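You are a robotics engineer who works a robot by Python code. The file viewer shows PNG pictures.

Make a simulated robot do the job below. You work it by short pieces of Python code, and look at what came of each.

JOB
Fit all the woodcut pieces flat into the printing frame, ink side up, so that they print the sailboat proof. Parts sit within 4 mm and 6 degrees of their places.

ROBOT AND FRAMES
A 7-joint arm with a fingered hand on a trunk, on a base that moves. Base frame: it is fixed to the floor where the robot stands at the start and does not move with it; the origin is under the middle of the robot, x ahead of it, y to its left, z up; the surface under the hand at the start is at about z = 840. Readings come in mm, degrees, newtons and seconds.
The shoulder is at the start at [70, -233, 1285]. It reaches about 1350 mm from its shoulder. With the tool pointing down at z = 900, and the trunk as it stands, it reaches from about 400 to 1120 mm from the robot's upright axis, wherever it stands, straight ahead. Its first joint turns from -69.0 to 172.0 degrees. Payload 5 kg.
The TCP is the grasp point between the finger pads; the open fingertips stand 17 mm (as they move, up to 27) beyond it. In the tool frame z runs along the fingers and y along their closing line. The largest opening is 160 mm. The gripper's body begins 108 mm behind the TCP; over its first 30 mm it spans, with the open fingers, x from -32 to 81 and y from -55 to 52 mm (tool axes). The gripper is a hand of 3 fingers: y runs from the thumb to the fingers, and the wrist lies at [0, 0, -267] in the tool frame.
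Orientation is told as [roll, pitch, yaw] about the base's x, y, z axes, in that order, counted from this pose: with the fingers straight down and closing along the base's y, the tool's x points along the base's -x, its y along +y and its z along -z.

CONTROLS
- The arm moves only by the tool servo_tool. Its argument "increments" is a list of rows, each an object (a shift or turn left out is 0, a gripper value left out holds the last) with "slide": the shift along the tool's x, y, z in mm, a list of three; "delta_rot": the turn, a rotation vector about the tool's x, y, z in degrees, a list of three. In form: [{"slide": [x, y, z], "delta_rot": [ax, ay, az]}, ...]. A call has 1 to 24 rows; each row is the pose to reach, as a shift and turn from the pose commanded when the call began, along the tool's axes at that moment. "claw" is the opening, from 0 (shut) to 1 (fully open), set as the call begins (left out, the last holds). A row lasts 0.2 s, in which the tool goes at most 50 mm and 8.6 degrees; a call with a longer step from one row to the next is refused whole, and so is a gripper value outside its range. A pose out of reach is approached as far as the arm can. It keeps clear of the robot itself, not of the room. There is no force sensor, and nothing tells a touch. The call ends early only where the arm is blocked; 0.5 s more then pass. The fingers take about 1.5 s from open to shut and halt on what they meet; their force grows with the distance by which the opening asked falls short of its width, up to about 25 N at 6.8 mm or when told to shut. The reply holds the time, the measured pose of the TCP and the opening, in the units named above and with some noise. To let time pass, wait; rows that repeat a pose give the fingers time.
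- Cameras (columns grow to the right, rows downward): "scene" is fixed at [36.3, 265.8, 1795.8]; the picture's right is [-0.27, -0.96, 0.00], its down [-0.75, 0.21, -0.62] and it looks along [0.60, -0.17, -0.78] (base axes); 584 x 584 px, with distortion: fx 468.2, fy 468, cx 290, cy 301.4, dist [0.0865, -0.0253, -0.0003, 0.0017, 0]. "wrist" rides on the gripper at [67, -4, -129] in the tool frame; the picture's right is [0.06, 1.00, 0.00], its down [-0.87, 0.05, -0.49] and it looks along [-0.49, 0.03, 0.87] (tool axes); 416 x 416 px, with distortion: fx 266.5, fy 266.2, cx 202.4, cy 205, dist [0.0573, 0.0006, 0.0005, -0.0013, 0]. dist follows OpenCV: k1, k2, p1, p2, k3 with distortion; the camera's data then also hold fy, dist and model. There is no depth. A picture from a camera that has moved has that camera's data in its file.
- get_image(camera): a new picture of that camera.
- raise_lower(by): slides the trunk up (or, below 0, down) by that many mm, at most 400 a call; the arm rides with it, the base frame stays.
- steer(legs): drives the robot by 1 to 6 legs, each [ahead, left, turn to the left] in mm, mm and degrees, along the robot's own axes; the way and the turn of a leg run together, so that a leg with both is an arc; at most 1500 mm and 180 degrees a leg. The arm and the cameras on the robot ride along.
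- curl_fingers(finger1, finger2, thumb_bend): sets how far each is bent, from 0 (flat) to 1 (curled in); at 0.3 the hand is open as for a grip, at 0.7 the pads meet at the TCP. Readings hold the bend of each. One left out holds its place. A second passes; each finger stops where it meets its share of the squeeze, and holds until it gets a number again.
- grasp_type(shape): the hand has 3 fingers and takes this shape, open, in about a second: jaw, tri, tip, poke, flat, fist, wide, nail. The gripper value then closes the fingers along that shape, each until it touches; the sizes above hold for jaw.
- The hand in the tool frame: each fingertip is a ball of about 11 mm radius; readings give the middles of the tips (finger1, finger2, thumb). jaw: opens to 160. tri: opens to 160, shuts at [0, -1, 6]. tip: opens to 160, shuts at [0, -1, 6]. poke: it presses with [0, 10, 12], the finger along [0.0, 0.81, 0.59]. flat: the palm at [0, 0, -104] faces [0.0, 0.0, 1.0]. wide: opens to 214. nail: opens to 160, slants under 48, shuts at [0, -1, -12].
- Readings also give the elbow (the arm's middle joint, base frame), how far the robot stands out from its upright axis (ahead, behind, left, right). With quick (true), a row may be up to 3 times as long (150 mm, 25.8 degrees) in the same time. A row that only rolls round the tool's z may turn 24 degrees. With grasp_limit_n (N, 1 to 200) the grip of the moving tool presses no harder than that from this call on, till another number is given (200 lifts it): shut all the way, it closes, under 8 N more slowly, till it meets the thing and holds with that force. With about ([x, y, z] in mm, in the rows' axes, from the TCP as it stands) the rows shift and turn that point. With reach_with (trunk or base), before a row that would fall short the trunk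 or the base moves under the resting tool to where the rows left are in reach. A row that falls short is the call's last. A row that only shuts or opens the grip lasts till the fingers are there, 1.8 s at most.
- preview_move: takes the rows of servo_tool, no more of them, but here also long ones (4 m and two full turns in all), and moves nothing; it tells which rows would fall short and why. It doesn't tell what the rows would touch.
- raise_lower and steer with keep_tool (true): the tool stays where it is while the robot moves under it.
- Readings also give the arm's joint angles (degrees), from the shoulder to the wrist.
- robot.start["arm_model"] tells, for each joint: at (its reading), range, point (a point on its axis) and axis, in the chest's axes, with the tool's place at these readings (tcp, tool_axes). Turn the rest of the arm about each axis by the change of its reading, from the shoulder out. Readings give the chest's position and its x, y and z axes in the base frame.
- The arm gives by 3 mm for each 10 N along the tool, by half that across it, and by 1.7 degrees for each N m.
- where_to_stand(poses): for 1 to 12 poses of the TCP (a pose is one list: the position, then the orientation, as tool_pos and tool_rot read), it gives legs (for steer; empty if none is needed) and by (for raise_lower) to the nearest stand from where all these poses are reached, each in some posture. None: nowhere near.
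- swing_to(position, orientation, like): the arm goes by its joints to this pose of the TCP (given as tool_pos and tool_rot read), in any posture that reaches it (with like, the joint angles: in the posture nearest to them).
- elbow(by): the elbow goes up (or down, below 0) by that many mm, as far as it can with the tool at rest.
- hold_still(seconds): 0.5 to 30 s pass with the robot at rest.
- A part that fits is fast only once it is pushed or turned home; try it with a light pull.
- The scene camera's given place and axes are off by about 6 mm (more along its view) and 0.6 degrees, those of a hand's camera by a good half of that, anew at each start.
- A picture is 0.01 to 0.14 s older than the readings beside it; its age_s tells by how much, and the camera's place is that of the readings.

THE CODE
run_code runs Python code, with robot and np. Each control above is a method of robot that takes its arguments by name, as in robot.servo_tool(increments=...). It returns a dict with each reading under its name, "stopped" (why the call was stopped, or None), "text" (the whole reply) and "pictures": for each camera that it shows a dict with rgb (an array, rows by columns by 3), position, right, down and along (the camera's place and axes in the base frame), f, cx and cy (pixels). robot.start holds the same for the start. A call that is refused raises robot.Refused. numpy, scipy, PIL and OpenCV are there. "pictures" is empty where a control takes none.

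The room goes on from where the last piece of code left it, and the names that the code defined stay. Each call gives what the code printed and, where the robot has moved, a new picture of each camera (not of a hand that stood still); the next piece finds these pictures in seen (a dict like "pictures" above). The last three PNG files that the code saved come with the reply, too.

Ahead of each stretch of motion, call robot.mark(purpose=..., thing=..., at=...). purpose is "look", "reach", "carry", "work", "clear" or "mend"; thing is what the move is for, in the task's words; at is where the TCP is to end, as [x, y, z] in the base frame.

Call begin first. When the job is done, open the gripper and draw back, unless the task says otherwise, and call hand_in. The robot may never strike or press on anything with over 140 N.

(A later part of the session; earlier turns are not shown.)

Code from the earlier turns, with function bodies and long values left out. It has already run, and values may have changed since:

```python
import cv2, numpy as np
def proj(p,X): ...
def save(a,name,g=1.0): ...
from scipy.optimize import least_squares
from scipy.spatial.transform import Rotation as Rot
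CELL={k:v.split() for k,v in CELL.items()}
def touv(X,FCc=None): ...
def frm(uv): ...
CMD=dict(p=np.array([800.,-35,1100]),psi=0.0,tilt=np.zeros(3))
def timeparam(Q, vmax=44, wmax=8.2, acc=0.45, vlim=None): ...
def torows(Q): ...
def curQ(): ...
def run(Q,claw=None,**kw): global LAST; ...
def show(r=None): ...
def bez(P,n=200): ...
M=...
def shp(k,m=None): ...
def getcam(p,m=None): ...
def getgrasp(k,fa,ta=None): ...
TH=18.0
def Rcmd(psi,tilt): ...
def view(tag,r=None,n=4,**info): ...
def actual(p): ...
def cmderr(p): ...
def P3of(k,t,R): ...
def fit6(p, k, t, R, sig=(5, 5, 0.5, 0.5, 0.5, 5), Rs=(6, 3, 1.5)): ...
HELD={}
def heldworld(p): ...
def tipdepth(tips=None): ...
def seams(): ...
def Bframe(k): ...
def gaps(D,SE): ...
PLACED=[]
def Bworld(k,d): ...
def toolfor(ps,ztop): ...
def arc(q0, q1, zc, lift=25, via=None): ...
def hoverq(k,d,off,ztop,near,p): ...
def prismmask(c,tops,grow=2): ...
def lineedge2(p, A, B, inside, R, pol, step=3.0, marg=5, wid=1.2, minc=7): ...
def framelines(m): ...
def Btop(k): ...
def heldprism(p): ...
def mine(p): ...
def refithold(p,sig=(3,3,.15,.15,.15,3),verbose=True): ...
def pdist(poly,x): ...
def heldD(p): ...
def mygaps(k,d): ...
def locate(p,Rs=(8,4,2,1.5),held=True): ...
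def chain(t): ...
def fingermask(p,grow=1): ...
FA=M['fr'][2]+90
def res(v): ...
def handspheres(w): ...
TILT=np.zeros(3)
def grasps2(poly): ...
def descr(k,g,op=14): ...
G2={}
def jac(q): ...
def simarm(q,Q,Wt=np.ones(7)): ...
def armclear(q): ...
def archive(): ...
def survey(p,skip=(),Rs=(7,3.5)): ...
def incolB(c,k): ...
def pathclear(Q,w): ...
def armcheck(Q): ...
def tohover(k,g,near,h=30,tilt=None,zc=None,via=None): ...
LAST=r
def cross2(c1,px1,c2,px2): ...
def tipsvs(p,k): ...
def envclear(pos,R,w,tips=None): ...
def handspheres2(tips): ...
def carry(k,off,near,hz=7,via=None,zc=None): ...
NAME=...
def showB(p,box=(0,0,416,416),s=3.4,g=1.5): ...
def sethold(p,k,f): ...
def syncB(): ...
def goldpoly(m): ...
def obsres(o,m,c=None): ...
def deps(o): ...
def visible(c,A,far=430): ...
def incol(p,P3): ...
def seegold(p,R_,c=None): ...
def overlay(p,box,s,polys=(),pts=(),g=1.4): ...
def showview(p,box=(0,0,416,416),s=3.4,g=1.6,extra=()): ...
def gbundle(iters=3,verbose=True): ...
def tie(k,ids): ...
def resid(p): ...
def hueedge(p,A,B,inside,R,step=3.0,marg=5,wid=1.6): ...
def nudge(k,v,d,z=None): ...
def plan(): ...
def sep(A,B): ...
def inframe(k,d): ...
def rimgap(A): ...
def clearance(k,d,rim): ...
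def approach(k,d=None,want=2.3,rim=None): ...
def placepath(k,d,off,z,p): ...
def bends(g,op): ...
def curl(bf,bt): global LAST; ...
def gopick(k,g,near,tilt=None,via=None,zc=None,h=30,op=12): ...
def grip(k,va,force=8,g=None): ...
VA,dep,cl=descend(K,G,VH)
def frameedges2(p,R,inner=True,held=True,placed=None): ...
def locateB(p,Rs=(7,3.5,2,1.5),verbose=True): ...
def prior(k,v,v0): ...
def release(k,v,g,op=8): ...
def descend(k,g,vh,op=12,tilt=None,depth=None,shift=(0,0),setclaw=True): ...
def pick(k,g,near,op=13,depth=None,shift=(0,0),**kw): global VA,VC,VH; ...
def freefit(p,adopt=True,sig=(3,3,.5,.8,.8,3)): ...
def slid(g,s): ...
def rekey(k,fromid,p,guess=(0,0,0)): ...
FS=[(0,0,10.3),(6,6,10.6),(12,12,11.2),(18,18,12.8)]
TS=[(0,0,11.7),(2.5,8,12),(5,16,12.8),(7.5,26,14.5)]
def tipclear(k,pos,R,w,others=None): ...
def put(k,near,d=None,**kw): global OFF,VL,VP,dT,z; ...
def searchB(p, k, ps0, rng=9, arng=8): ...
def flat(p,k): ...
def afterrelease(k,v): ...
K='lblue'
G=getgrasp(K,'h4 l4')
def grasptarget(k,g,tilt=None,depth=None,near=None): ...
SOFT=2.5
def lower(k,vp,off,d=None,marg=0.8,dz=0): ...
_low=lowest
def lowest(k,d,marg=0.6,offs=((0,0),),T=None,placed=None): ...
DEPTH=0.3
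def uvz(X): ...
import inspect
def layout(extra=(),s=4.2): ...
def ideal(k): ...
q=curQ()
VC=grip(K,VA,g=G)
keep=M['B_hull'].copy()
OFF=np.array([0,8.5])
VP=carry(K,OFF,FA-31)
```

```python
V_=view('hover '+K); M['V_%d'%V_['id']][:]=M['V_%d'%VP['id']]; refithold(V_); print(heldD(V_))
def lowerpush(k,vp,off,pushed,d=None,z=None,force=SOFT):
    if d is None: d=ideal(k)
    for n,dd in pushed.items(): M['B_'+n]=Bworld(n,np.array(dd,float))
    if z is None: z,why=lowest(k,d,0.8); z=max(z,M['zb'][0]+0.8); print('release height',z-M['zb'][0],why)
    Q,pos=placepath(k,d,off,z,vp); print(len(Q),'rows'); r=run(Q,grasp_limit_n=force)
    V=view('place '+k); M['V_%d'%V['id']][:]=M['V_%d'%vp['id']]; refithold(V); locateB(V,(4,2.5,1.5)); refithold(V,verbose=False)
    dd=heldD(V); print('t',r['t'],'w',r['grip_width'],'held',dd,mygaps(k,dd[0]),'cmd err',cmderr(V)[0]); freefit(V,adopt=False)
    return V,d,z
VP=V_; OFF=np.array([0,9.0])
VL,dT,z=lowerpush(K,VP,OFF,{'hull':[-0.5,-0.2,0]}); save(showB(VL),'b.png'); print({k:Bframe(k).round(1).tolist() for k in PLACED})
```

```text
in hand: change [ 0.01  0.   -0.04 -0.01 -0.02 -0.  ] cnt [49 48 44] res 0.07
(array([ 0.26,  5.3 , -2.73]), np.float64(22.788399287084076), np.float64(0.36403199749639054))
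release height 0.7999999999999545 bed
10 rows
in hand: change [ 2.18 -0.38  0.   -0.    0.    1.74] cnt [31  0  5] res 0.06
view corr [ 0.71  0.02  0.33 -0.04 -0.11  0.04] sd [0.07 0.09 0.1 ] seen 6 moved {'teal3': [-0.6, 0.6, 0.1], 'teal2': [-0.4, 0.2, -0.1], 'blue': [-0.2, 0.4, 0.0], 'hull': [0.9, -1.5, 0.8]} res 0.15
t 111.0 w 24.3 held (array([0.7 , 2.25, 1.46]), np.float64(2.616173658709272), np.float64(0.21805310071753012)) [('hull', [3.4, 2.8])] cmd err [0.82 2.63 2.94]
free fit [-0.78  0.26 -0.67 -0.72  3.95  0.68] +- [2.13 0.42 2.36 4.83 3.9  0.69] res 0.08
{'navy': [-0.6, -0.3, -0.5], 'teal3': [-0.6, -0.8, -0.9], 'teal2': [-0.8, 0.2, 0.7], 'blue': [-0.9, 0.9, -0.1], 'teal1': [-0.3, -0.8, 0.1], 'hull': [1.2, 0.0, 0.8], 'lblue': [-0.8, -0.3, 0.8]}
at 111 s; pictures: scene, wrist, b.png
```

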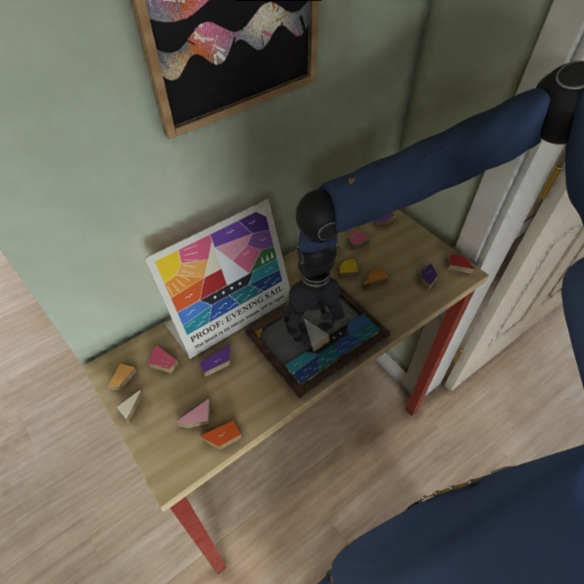

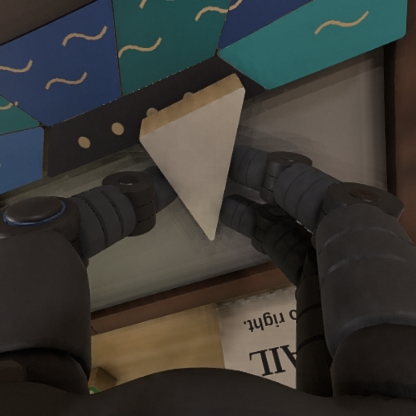

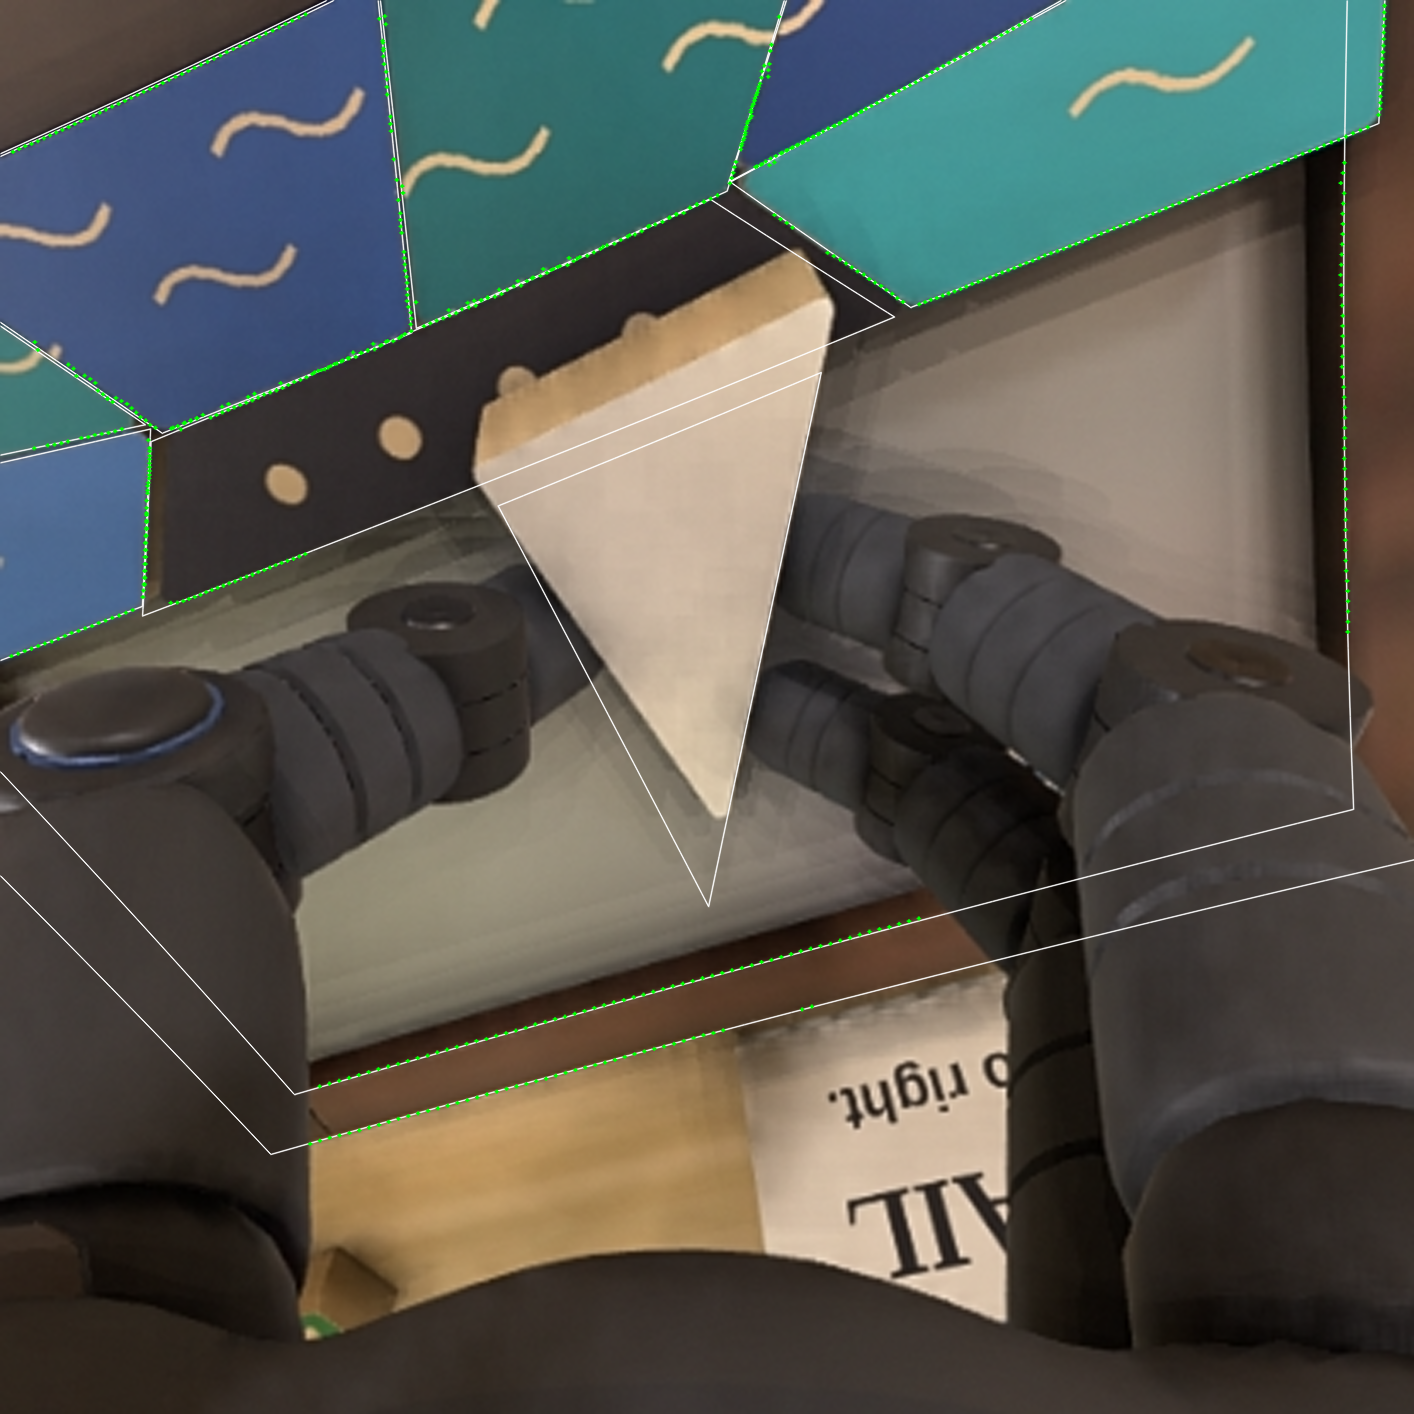

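```python
c=getcam(VL); s=shp(K); print(CELL[K],s)
px=np.array([[718,830],[834,303],[472,470],[803,249],[483,407]])/3.4-0.5+0.5/3.4
Pl=np.array([[*s[0],0],[*s[1],0],[*s[2],0],[*s[1],-TH],[*s[2],-TH]])
t0,R0=heldworld(VL)
def f(v): 
    R=Rot.from_rotvec(np.radians(v[3:])).as_matrix()@R0; return (proj(c,Pl@R.T+t0+v[:3])-px).ravel()
o=least_squares(f,np.zeros(6)); print(o.x,np.abs(o.fun).max())
R=Rot.from_rotvec(np.radians(o.x[3:])).as_matrix()@R0; t=t0+o.x[:3]
f6=fit6(VL,K,t,R,sig=(5,5,5,8,8,8),Rs=(3,2,1.5)); print(f6['v'],f6['sd'],f6['cnt'],f6['res'],f6.keys())
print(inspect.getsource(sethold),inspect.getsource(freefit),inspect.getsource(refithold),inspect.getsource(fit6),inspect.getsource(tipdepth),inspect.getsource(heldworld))
sethold(VL,K,f6); t,R=heldworld(VL); print(heldD(VL)); X=np.r_[np.c_[s,np.zeros(3)],np.c_[s,-TH*np.ones(3)]]@R.T+t; print(uvz(X)); print(tipdepth())
a,Ra=actual(VL); print('tips',uvz(VL['tips']@Ra.T+a))
save(showview(VL,extra=[P3of(K,t,R)]),'a.png')
```

```text
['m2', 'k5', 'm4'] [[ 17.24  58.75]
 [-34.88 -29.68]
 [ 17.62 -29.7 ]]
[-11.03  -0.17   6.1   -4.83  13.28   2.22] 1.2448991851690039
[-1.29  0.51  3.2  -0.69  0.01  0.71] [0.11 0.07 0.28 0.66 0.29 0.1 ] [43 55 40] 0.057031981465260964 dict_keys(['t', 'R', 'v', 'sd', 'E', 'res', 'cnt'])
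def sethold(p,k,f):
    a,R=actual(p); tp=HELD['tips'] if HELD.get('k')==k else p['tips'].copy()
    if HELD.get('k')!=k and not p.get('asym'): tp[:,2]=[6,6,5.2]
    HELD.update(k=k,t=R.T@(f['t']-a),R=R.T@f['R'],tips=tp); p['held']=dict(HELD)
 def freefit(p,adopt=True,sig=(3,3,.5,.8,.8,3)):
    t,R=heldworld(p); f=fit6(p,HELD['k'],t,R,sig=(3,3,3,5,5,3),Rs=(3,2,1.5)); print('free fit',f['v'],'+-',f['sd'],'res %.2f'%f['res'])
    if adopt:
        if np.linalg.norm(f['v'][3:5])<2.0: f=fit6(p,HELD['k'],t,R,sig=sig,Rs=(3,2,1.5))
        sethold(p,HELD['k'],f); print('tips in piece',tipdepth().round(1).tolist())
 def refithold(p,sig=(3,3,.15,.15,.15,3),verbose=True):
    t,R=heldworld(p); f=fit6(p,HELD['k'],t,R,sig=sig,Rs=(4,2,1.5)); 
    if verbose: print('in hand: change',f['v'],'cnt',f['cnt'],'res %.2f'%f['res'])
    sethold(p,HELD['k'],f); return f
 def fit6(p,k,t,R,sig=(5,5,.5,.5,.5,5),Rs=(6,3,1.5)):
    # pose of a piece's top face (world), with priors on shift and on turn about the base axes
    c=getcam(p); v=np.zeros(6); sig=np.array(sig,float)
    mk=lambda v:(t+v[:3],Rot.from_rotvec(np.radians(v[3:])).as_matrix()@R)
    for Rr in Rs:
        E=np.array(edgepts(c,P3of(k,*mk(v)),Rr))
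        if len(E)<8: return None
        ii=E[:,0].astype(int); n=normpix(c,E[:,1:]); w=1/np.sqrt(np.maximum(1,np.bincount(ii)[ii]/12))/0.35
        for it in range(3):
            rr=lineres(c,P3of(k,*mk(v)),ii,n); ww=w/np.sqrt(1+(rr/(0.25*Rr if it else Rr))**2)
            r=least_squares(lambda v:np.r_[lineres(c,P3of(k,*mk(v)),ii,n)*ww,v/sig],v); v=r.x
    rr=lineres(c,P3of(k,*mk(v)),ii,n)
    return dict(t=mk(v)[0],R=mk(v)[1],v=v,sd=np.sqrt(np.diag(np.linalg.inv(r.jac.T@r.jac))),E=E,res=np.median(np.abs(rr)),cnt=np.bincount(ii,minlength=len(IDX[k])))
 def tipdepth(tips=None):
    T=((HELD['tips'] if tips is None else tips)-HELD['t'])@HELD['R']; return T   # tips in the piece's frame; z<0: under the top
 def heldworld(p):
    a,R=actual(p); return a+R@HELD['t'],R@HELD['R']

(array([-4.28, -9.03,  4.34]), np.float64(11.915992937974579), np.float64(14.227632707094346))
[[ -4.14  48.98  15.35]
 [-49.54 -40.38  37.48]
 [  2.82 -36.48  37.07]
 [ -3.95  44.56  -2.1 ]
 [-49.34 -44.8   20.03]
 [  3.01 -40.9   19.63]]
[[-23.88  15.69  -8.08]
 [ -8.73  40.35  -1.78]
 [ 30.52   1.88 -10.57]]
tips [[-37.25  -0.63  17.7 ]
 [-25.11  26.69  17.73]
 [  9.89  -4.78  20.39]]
at 111 s; pictures: a.png
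```

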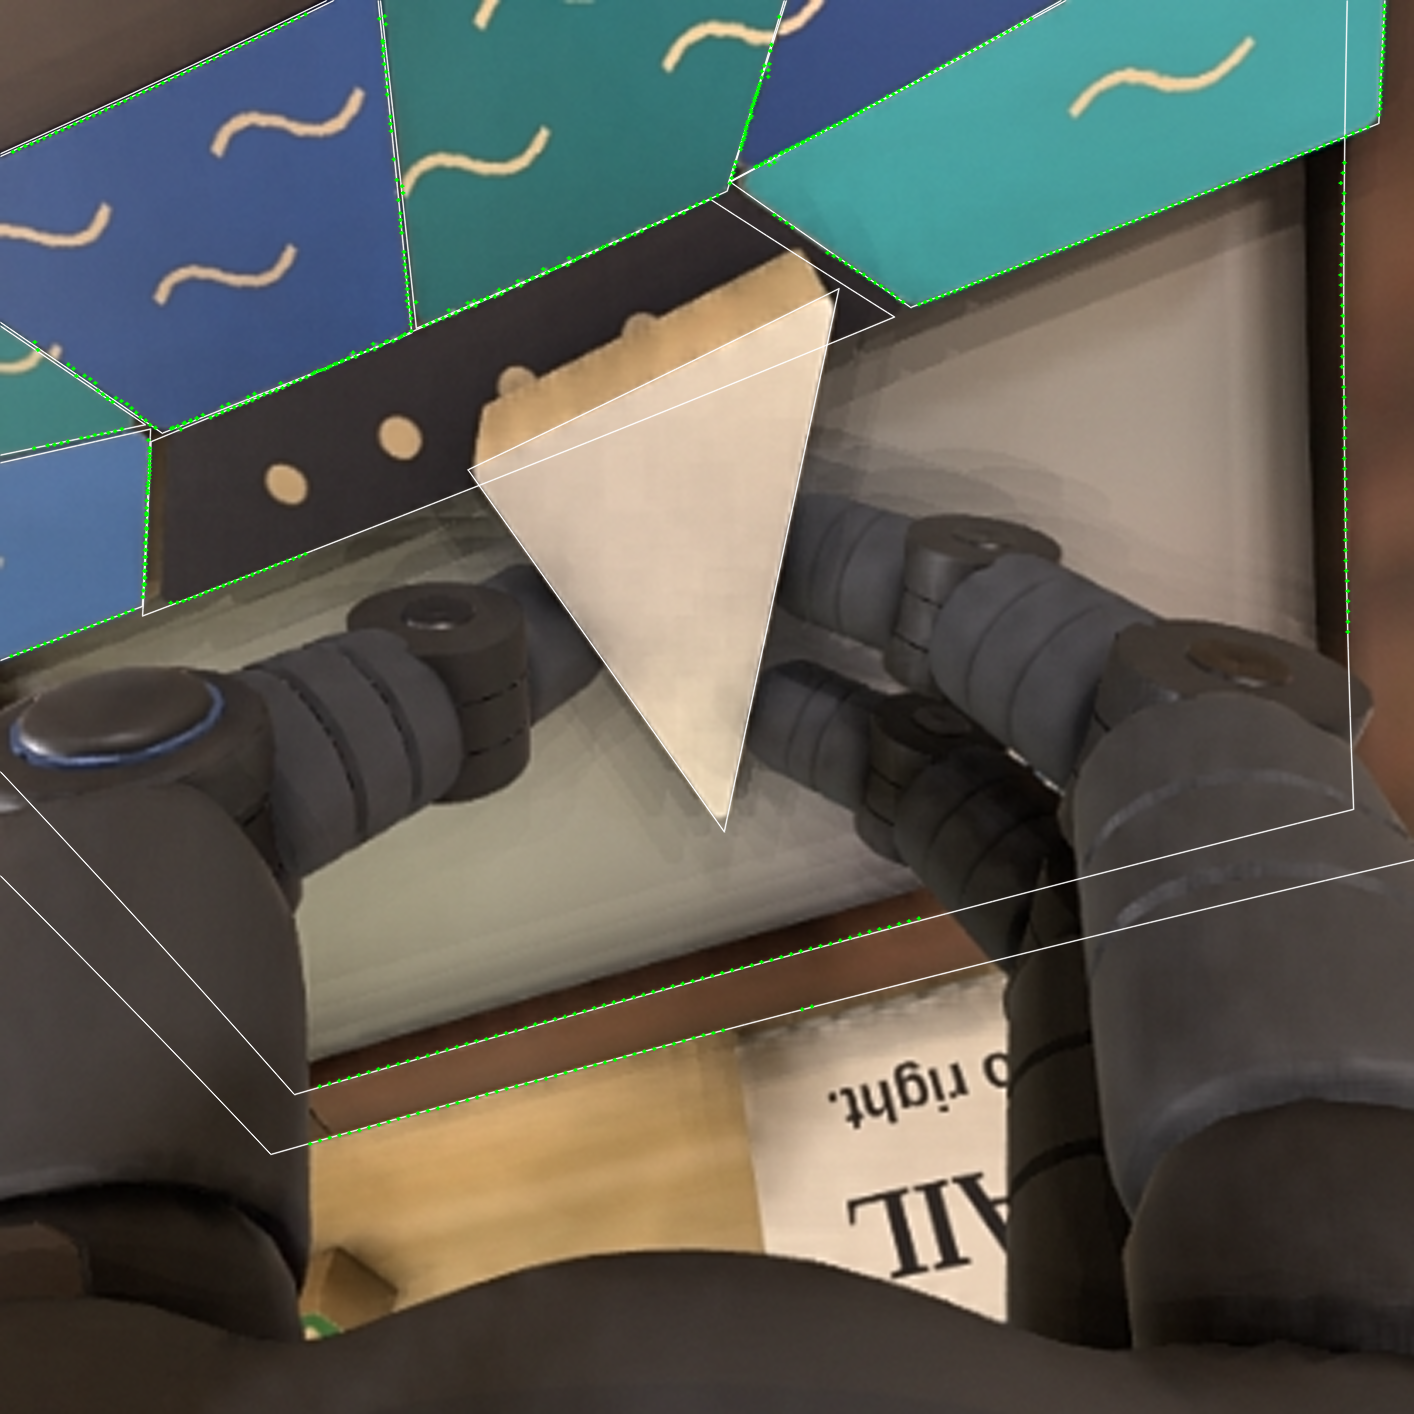

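```python
M['B_hull']=Bworld('hull',np.array([-0.6,0.0,0.6]))
ev=np.r_[frm([0,1])-frm([0,0]),0]; eu=np.r_[frm([1,0])-frm([0,0]),0]
q0=curQ(); q1=q0.copy(); q1[:3]+=[0,0,3.5]; q1[:3]+=ev*3
q2=q0.copy(); q2[:3]+=ev*20+eu*3+[0,0,4]
q3,pos=hoverq(K,ideal(K),[0,7],M['zb'][0]+TH+8.5,q0[3],VL); q3[2]+=1.2
print(q0,q2,q3)
C=np.r_[bez([q0,q1,q1,q2],60),bez([q2,(q2+q3)/2+np.r_[ev*1.5,0,0,0,0],q3],60)[1:]]
Q=timeparam(C,vmax=8,wmax=4,acc=.5)
for q in Q:
    R=Rcmd(q[3],q[4:]); Rw=R@HELD['R']; t=q[:3]+cmderr(VL)[0]*[1,1,.5]+R@HELD['t']; X=np.c_[shp(K),-TH*np.ones(3)]@Rw.T+t; print(uvz(X).round(1).tolist(), envclear(q[:3],R,0,HELD['tips']))
print(robot.preview_move(increments=torows(Q))['text'])
```

```text
[638.75  58.35 867.23  -1.61  -0.34   0.18   0.  ] [658.41  63.1  871.23  -1.61  -0.34   0.18   0.  ] [655.25  60.02 886.49  -5.93  -6.72 -12.53   0.  ]
[[-4.1, 47.3, -1.1], [-49.0, -42.3, 21.1], [3.3, -38.2, 20.6]] (87.2, 'stand')
[[-3.0, 54.3, 0.0], [-47.9, -35.2, 22.3], [4.5, -31.1, 21.8]] (80.9, 'stand')
[[-1.7, 61.5, 0.3], [-46.6, -28.1, 22.6], [5.7, -23.9, 22.0]] (74.2, 'stand')
[[-0.5, 65.2, 3.9], [-46.4, -24.6, 23.1], [6.0, -21.0, 22.7]] (72.7, 'stand')
[[0.6, 65.8, 10.2], [-46.9, -24.1, 24.0], [5.6, -21.5, 23.6]] (75.5, 'stand')
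[[1.8, 65.9, 16.6], [-47.4, -23.8, 24.9], [5.1, -22.1, 24.6]] (77.6, 'stand')
[[3.0, 65.5, 23.0], [-47.8, -23.7, 25.8], [4.7, -22.9, 25.7]] (80.2, 'stand')
[[3.7, 65.0, 26.2], [-48.0, -23.6, 26.3], [4.5, -23.4, 26.2]] (81.7, 'stand')
every row is in reach
fingertips at the last pose, as now bent (base frame): [[643.0, 85.0, 882.0], [672.0, 82.0, 888.0], [653.0, 39.0, 882.0]]
at 111 s; pictures: scene, wrist
```

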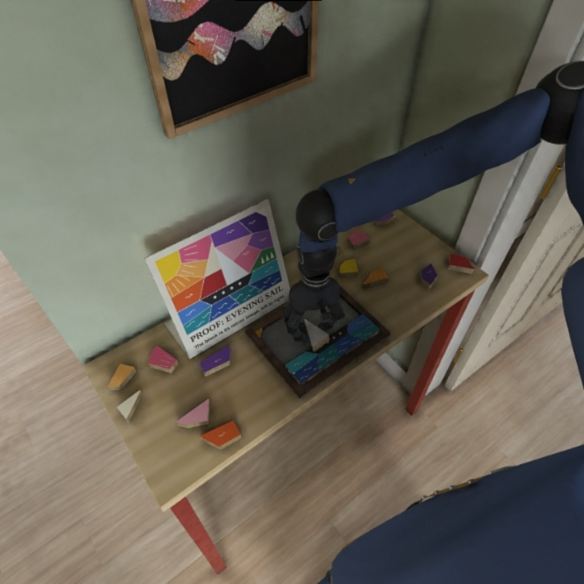

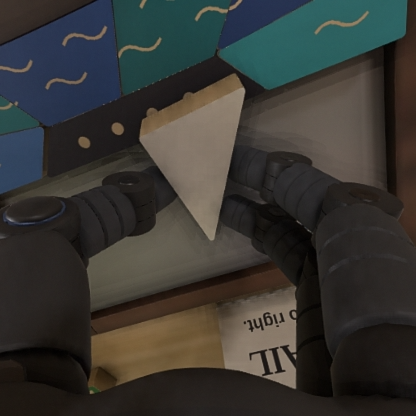

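```python
q3,pos=hoverq(K,ideal(K),[0,7],M['zb'][0]+9.0,q0[3],VL); q3[2]+=1.2
C=np.r_[bez([q0,q1,q1,q2],60),bez([q2,(q2+q3)/2+np.r_[ev*1.5,0,0,0,0],q3],60)[1:]]
Q=timeparam(C,vmax=7,wmax=3.5,acc=.5)
for q in Q:
    R=Rcmd(q[3],q[4:]); Rw=R@HELD['R']; t=q[:3]+cmderr(VL)[0]*[1,1,.5]+R@HELD['t']; X=np.c_[shp(K),-TH*np.ones(3)]@Rw.T+t; print(uvz(X).round(1).tolist())
robot.mark(purpose='mend',thing=NAME[K],at=pos.tolist())
r=run(Q); show()
def look(tag,prev):
    V=view(tag); M['V_%d'%V['id']][:]=M['V_%d'%prev['id']]; return V
V_=look('mend white',VL); t,R=heldworld(V_); f6=fit6(V_,K,t,R,sig=(5,5,5,8,8,8),Rs=(6,4,3,2,1.5)); print(f6['v'],f6['sd'],f6['cnt'],f6['res']); sethold(V_,K,f6)
locateB(V_,(4,2.5,1.5)); freefit(V_); print(heldD(V_)); save(showB(V_),'b.png')
```

```text
[[-4.1, 46.9, -1.4], [-49.0, -42.7, 20.9], [3.3, -38.5, 20.3]]
[[-3.2, 53.0, -0.0], [-48.1, -36.6, 22.2], [4.2, -32.4, 21.7]]
[[-2.1, 59.3, 0.2], [-47.0, -30.3, 22.5], [5.3, -26.1, 22.0]]
[[-1.0, 64.8, 0.7], [-46.1, -24.9, 22.2], [6.2, -20.9, 21.7]]
[[-0.0, 65.5, 2.3], [-46.6, -24.4, 19.2], [5.8, -21.2, 18.7]]
[[1.0, 65.9, 4.1], [-47.0, -24.0, 16.2], [5.4, -21.7, 15.8]]
[[2.0, 65.9, 5.9], [-47.4, -23.8, 13.2], [5.0, -22.3, 13.0]]
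[[3.1, 65.4, 7.8], [-47.8, -23.6, 10.3], [4.7, -23.0, 10.1]]
[[3.7, 65.0, 8.7], [-48.0, -23.6, 8.8], [4.5, -23.4, 8.7]]
t 113.1 pos [653.9, 62.0, 870.8] err [-1.35  1.98  1.81] [-0.    0.2  -0.02] w 24.3 tips [[15.0, 20.7, 6.7], [-14.9, 20.8, 6.6], [-0.5, -24.0, 3.8]] 
  q [101.4, 16.9, -111.3, 117.9, -66.1, -12.4, 104.8] elbow uv [ 368.6  -180.99] 1379.2 chest [6.1, -3.0, 1281.7]
[-0.25 -0.14 -0.63  0.16 -1.39 -0.01] [0.16 0.08 0.25 0.69 0.28 0.12] [44 56 43] 0.04518806155700446
view corr [ 1.33 -0.21 -0.17 -0.03 -0.05 -0.08] sd [0.12 0.14 0.09] seen 4 moved {'hull': [-0.3, 0.8, 0.3]} res 0.15
free fit [ 0.  0. -0. -0. -0. -0.] +- [0.15 0.08 0.25 0.68 0.28 0.13] res 0.04
tips in piece [[-24.0, 15.8, -7.7], [-8.8, 40.6, -2.0], [30.4, 1.9, -10.2]]
(array([-1.1 ,  3.82,  0.26]), np.float64(9.03141216881636), np.float64(1.2291805448442616))
at 113 s; pictures: scene, wrist, b.png
```

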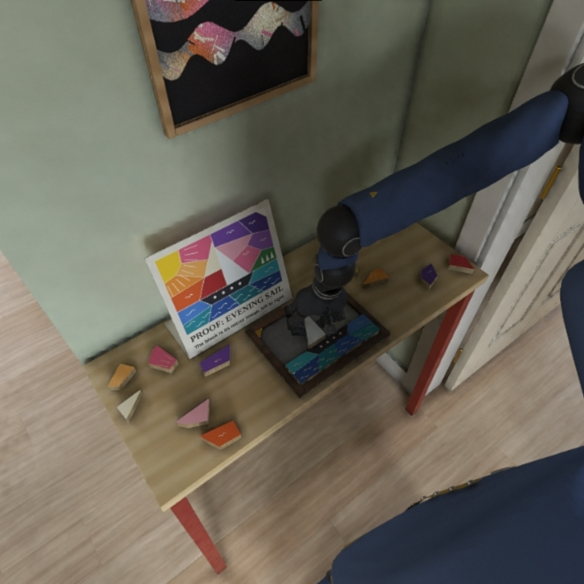

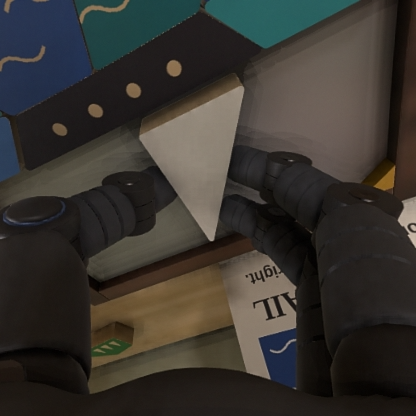

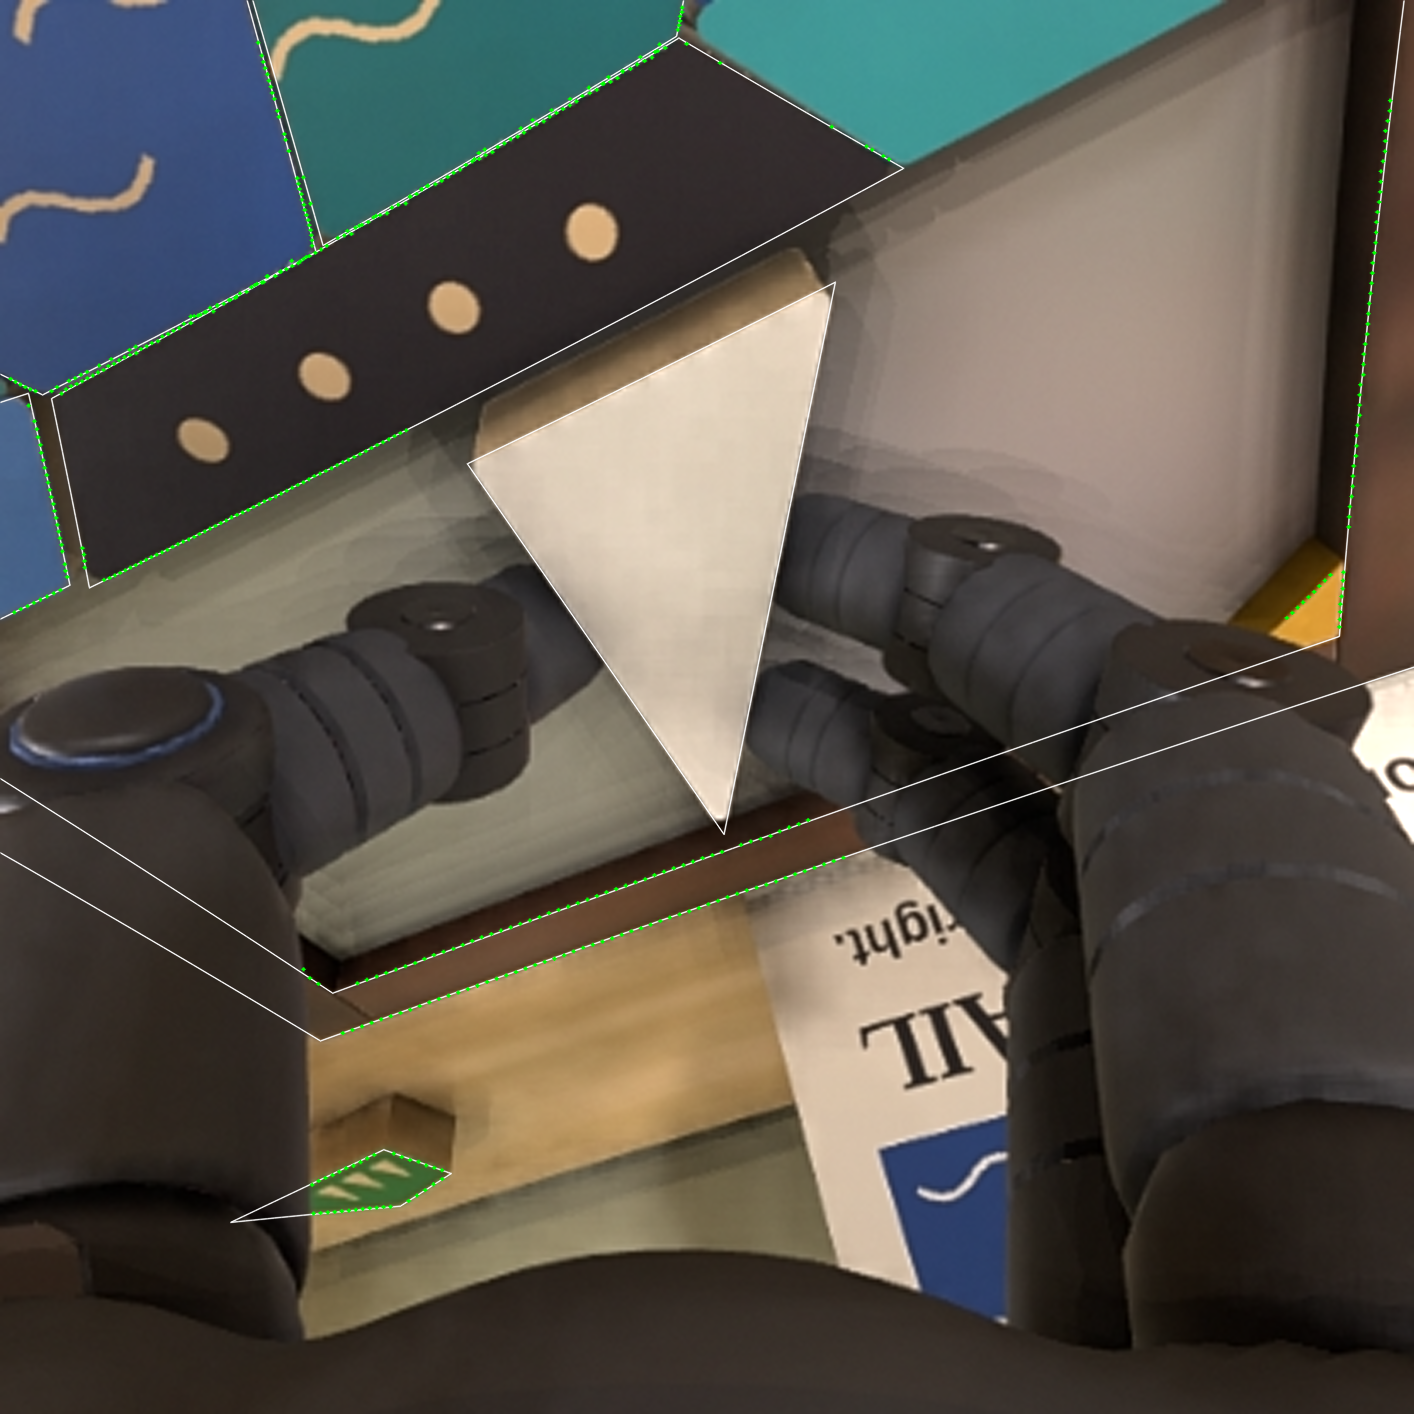

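```python
print({k:Bframe(k).round(1).tolist() for k in PLACED})
robot.mark(purpose='carry',thing=NAME[K],at=(np.array(LAST['tool_pos'])-ev*5-[0,0,3]).tolist())
def slideto(k,v,d,z,n=None,**kw):
    q,pos=hoverq(k,np.array(d,float),[0,0],z,CMD['psi'],v); q0=curQ(); n=n or max(2,int(np.ceil(np.linalg.norm((q-q0)[:3])/2.2)))
    s=np.linspace(0,1,n+1)[1:]; s=1-(1-s)**1.4; r=run(q0+s[:,None]*(q-q0),**kw)
    V=look('place '+k,v); refithold(V); locateB(V,(3,2,1.5)); refithold(V,verbose=False)
    dd=heldD(V); print('t',r['t'],'w',r['grip_width'],'held',dd,mygaps(k,dd[0]),'cmd err',cmderr(V)[0]); freefit(V,adopt=False); return V
VL=slideto(K,V_,[-0.5,-1.6,0],M['zb'][0]+6.0); save(showB(VL),'b.png'); print({k:Bframe(k).round(1).tolist() for k in PLACED})
```

```text
{'navy': [-0.6, -0.3, -0.5], 'teal3': [-0.6, -0.8, -0.9], 'teal2': [-0.8, 0.1, 0.9], 'blue': [-0.8, 0.8, -0.3], 'teal1': [-0.3, -0.8, 0.1], 'hull': [-1.5, 0.0, 0.9], 'lblue': [-0.5, -0.2, 0.8]}
in hand: change [ 0.02  0.15  0.02 -0.01  0.01 -0.05] cnt [44 56 44] res 0.05
view corr [ 0.44  0.56  0.83  0.04 -0.01 -0.09] sd [0.12 0.14 0.08] seen 4 moved {} res 0.14
t 113.9 w 24.2 held (array([ 0.36,  0.17, -0.24]), np.float64(5.979320982540685), np.float64(0.2504323859638081)) [('hull', [0.8, 1.7])] cmd err [0.56 2.02 2.36]
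free fit [-0.04  0.01  0.05 -0.17  0.04 -0.01] +- [0.15 0.08 0.25 0.69 0.28 0.12] res 0.04
{'navy': [-0.6, -0.3, -0.5], 'teal3': [-0.6, -0.8, -0.9], 'teal2': [-0.9, 0.0, 1.1], 'blue': [-0.7, 0.8, -0.3], 'teal1': [-0.3, -0.8, 0.1], 'hull': [-1.6, 0.1, 0.8], 'lblue': [-0.4, -0.3, 0.8]}
at 114 s; pictures: scene, wrist, b.png
```

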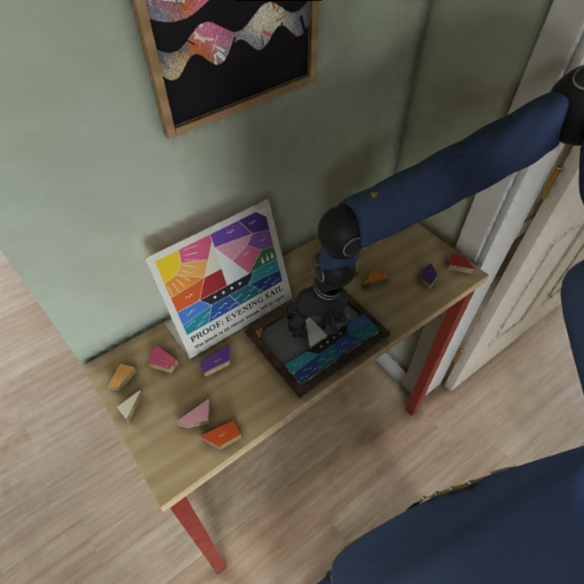

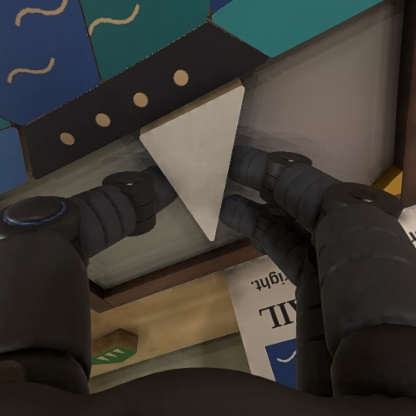

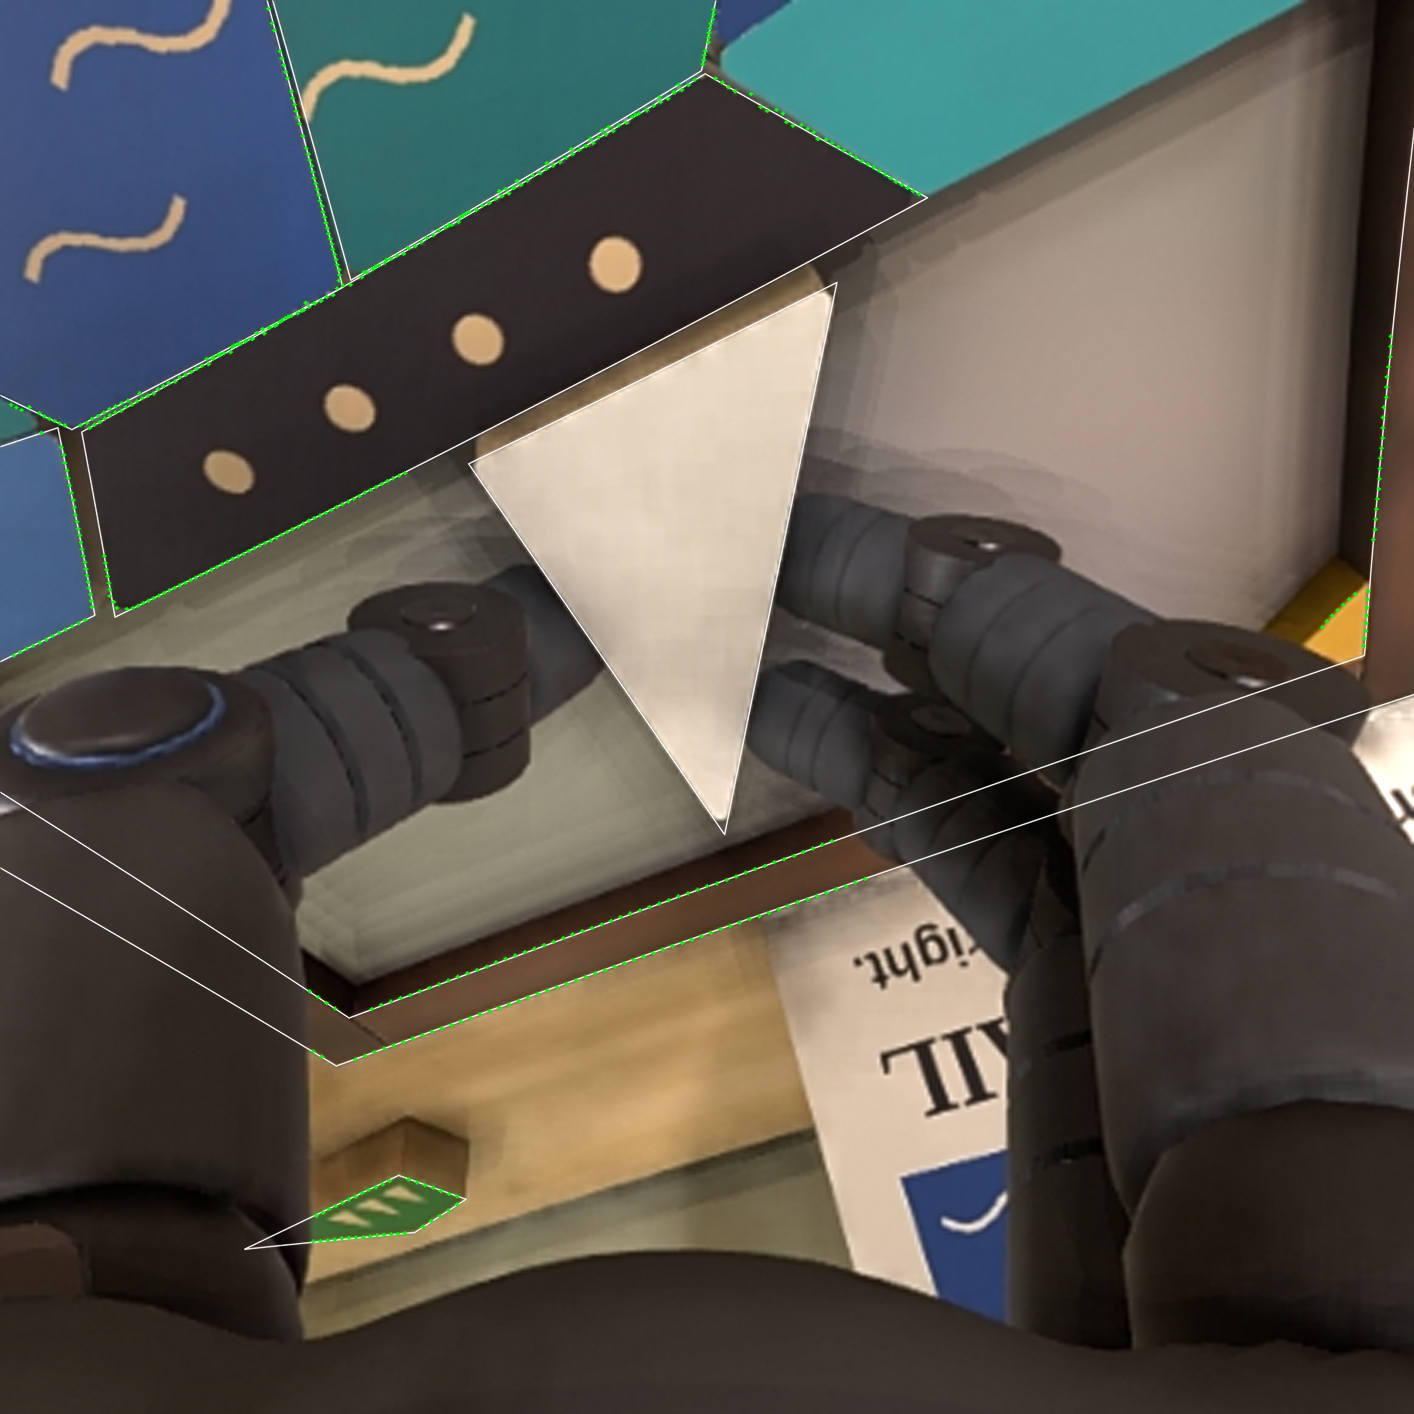

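```python
VR=release(K,VL,dict(G,w=26)); save(showB(VR),'b.png')
```

```text
view corr [ 0.4   0.52  0.81 -0.01  0.01 -0.09] sd [0.11 0.13 0.07] seen 5 moved {'teal2': [0.2, -0.1, -0.7]} res 0.11
white flatness: dz -0.7+-0.3 tilt [ 0.03 -0.4 ] +- [0.8  0.35] [77 54 61] res 0.05
white lies at [-1.52 -1.05  0.79] shift on release [-1.87 -1.23  1.04] [('hull', [-0.0, -0.0])]
at 115 s; pictures: scene, wrist, b.png
```

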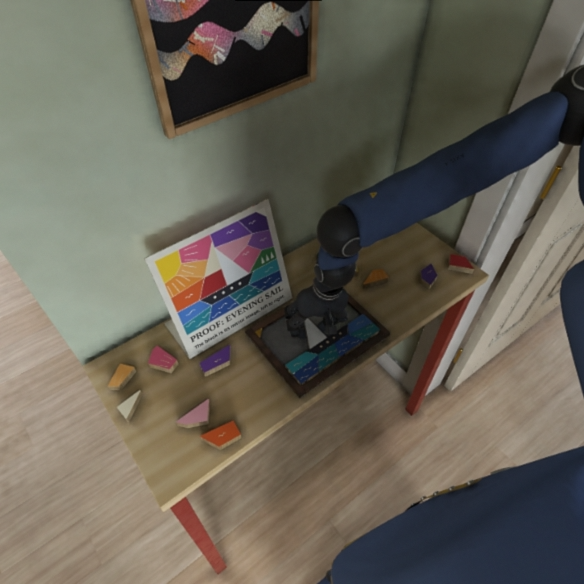

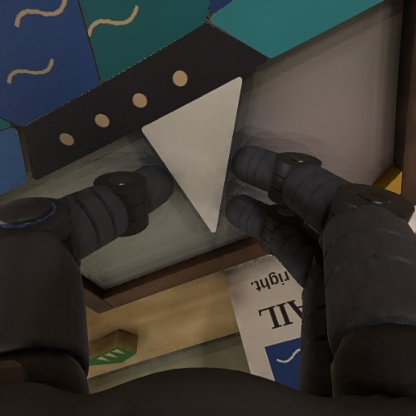

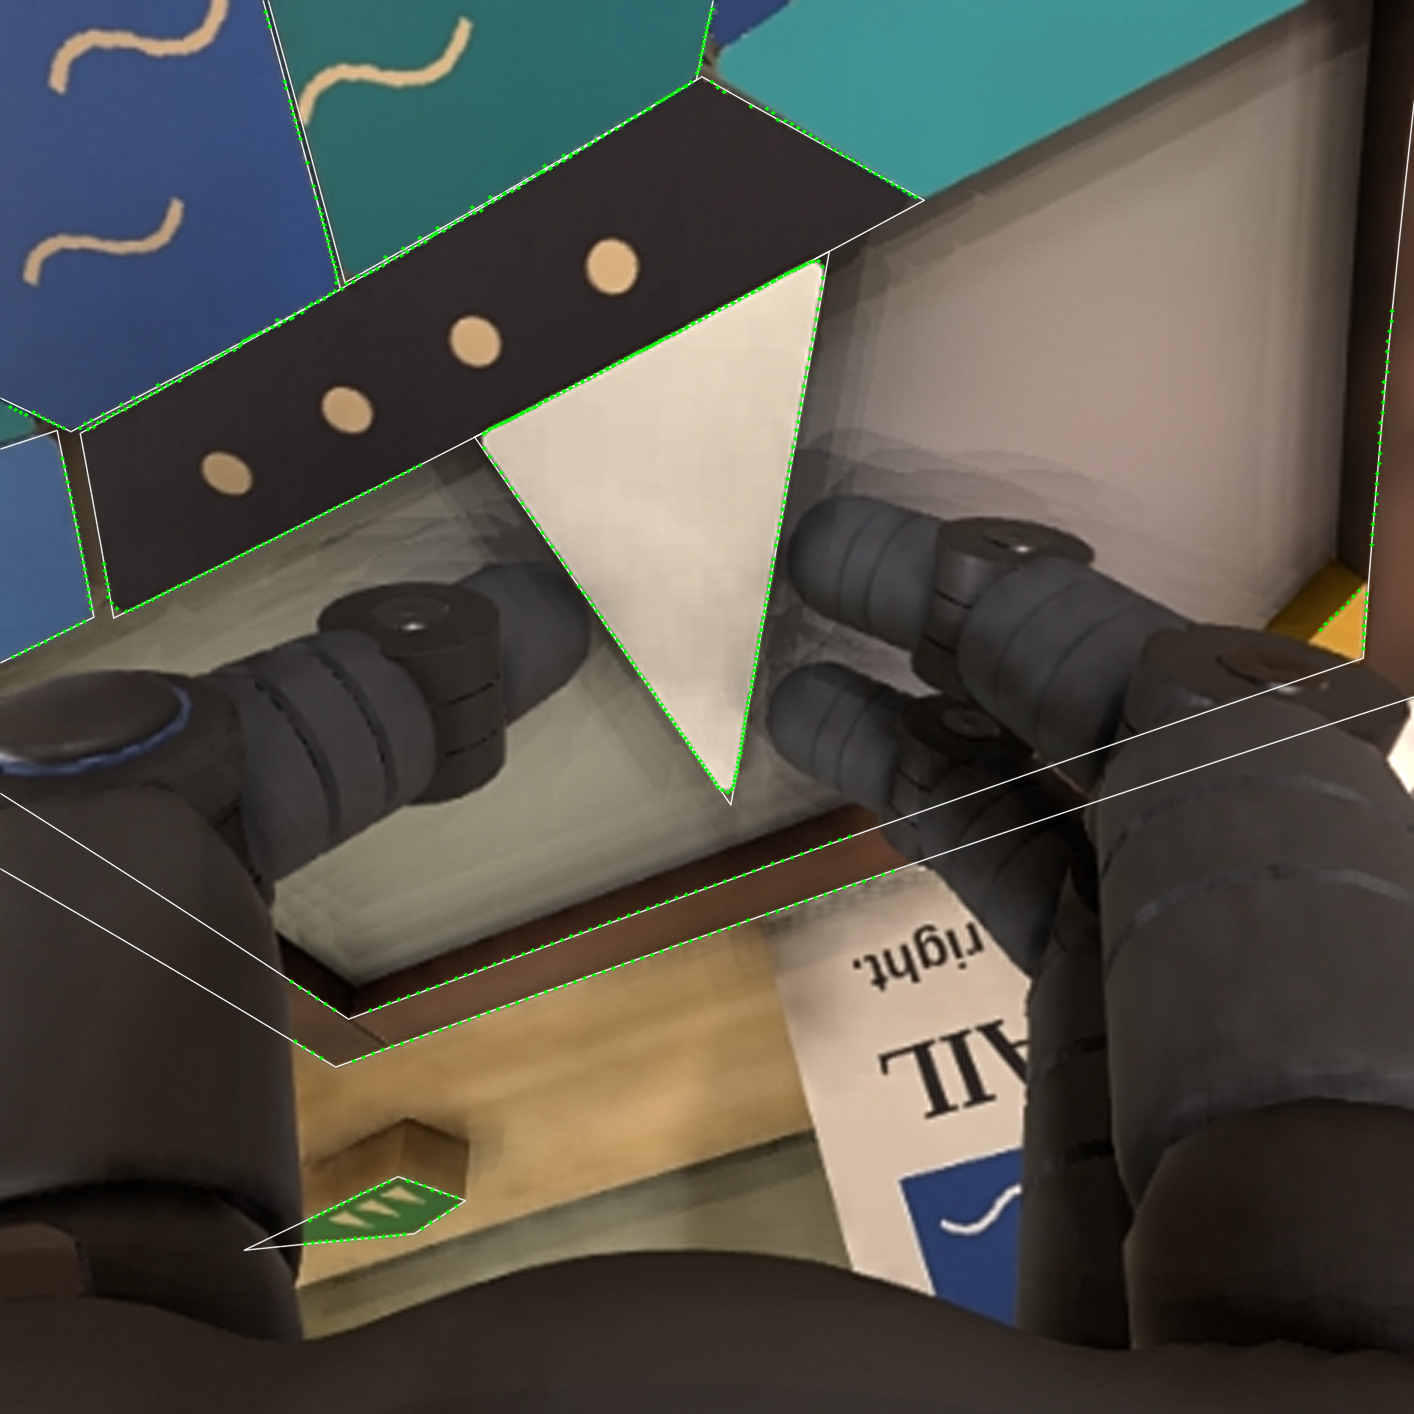

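```python
for k in ['green','pink']:
    print(k,touv(M['T_'+k][:2]),M['T_'+k][2]-FA+90)
g=getgrasp('green','r3 k5')
for op in (8,10,12):
  for sh in (0,-8,-12,-15):
    gg=dict(g,sh=sh); pos,R,psi=grasptarget('green',gg,near=FA+90); bf,bt,tp=bends(gg,op)
    print(op,sh,envclear(pos,R,g['w']+op,tp if sh else None),round(bf,3),round(bt,3),bends(gg,0)[:2])
for i,g in enumerate(G2['green']): print(i,descr('green',g,12))
print(TILT,DEPTH)
```

```text
green [185.31 189.42] 371.0987039366296
pink [292.07 182.05] 391.375738876069
8 0 (2.3, 'back') 0.603 0.594 (np.float64(0.6219408006782526), np.float64(0.6131764302972088))
8 -8 (9.2, 'back') 0.642 0.555 (np.float64(0.6625131860895817), np.float64(0.5751583703478051))
8 -12 (12.2, 'back') 0.663 0.535 (np.float64(0.6834362630126586), np.float64(0.5551225921724922))
8 -15 (14.5, 'back') 0.678 0.52 (np.float64(0.6991285707049663), np.float64(0.5400957585410073))
10 0 (2.0, 'back') 0.599 0.59 (np.float64(0.6219408006782526), np.float64(0.6131764302972088))
10 -8 (9.0, 'back') 0.636 0.55 (np.float64(0.6625131860895817), np.float64(0.5751583703478051))
10 -12 (12.0, 'back') 0.657 0.53 (np.float64(0.6834362630126586), np.float64(0.5551225921724922))
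10 -15 (14.2, 'back') 0.673 0.515 (np.float64(0.6991285707049663), np.float64(0.5400957585410073))
12 0 (1.8, 'back') 0.594 0.585 (np.float64(0.6219408006782526), np.float64(0.6131764302972088))
12 -8 (8.8, 'back') 0.631 0.545 (np.float64(0.6625131860895817), np.float64(0.5751583703478051))
12 -12 (11.7, 'back') 0.652 0.525 (np.float64(0.6834362630126586), np.float64(0.5551225921724922))
12 -15 (14.0, 'back') 0.668 0.51 (np.float64(0.6991285707049663), np.float64(0.5400957585410073))
0 green    F k4-r2/k5-k4 T r3-k5 s 2 a [ 38. -14.] at -27 m 4.0 w 33 | pick 254 (4.8, 'back') (13.1, 'yellow') | place 243 (88.0, 'stand')
1 green    F k4-r2/k5-k4 T r3-k5 s 2 a [ 35. -17.] at -24 m 5.9 w 32 | pick 257 (4.7, 'back') (12.5, 'yellow') | place 246 (87.3, 'stand')
2 green    F k4-r2/k5-k4 T r3-k5 s 2 a [ 32. -20.] at -21 m 7.8 w 32 | pick -100 (4.7, 'back') (12.1, 'yellow') | place 249 (86.6, 'stand')
3 green    F k4-r2/k5-k4 T r3-k5 s 3 a [ 29. -23.] at -18 m 9.7 w 31 | pick -97 (4.9, 'back') (11.8, 'yellow') | place 252 (86.2, 'stand')
4 green    F k4-r2/k5-k4 T r3-k5 s 3 a [ 26. -26.] at -15 m 11.5 w 31 | pick -94 (5.3, 'back') (11.6, 'yellow') | place 255 (85.8, 'stand')
5 green    F k4-r2/k5-k4 T r3-k5 s 3 a [ 23. -29.] at -12 m 10.0 w 30 | pick -91 (5.8, 'back') (11.4, 'yellow') | place 258 (85.7, 'stand')
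6 green    F k4-r2/k5-k4 T r3-k5 s 4 a [ 20. -32.] at -9 m 8.2 w 30 | pick -88 (5.4, 'back') (11.2, 'yellow') | place -99 (85.6, 'stand')
7 green    F k4-r2/k5-k4 T r3-k5 s 4 a [ 17. -35.] at -6 m 6.3 w 30 | pick -85 (4.6, 'back') (11.0, 'yellow') | place -96 (85.7, 'stand')
8 green    F k4-r2/k5-k4 T r3-k5 s 4 a [ 14. -38.] at -3 m 4.3 w 31 | pick -82 (4.0, 'back') (10.8, 'yellow') | place -93 (86.0, 'stand')
9 green    F r3-k5/r2-r3 T k5-k4 s -7 a [ 51. -39.] at -10 m 8.6 w 36 | pick 50 (12.7, 'back') (18.8, 'yellow') | place 39 (102.8, 'stand')
10 green    F r3-k5/r2-r3 T k5-k4 s -8 a [ 48. -42.] at -7 m 7.2 w 35 | pick 53 (10.4, 'back') (17.6, 'yellow') | place 42 (100.0, 'stand')
11 green    F r3-k5/r2-r3 T k5-k4 s -9 a [ 45. -45.] at -4 m 5.0 w 35 | pick 56 (8.2, 'back') (16.3, 'yellow') | place 45 (97.4, 'stand')
[0. 0. 0.] 0.3
at 115 s; pictures: none, as the robot has not moved
```

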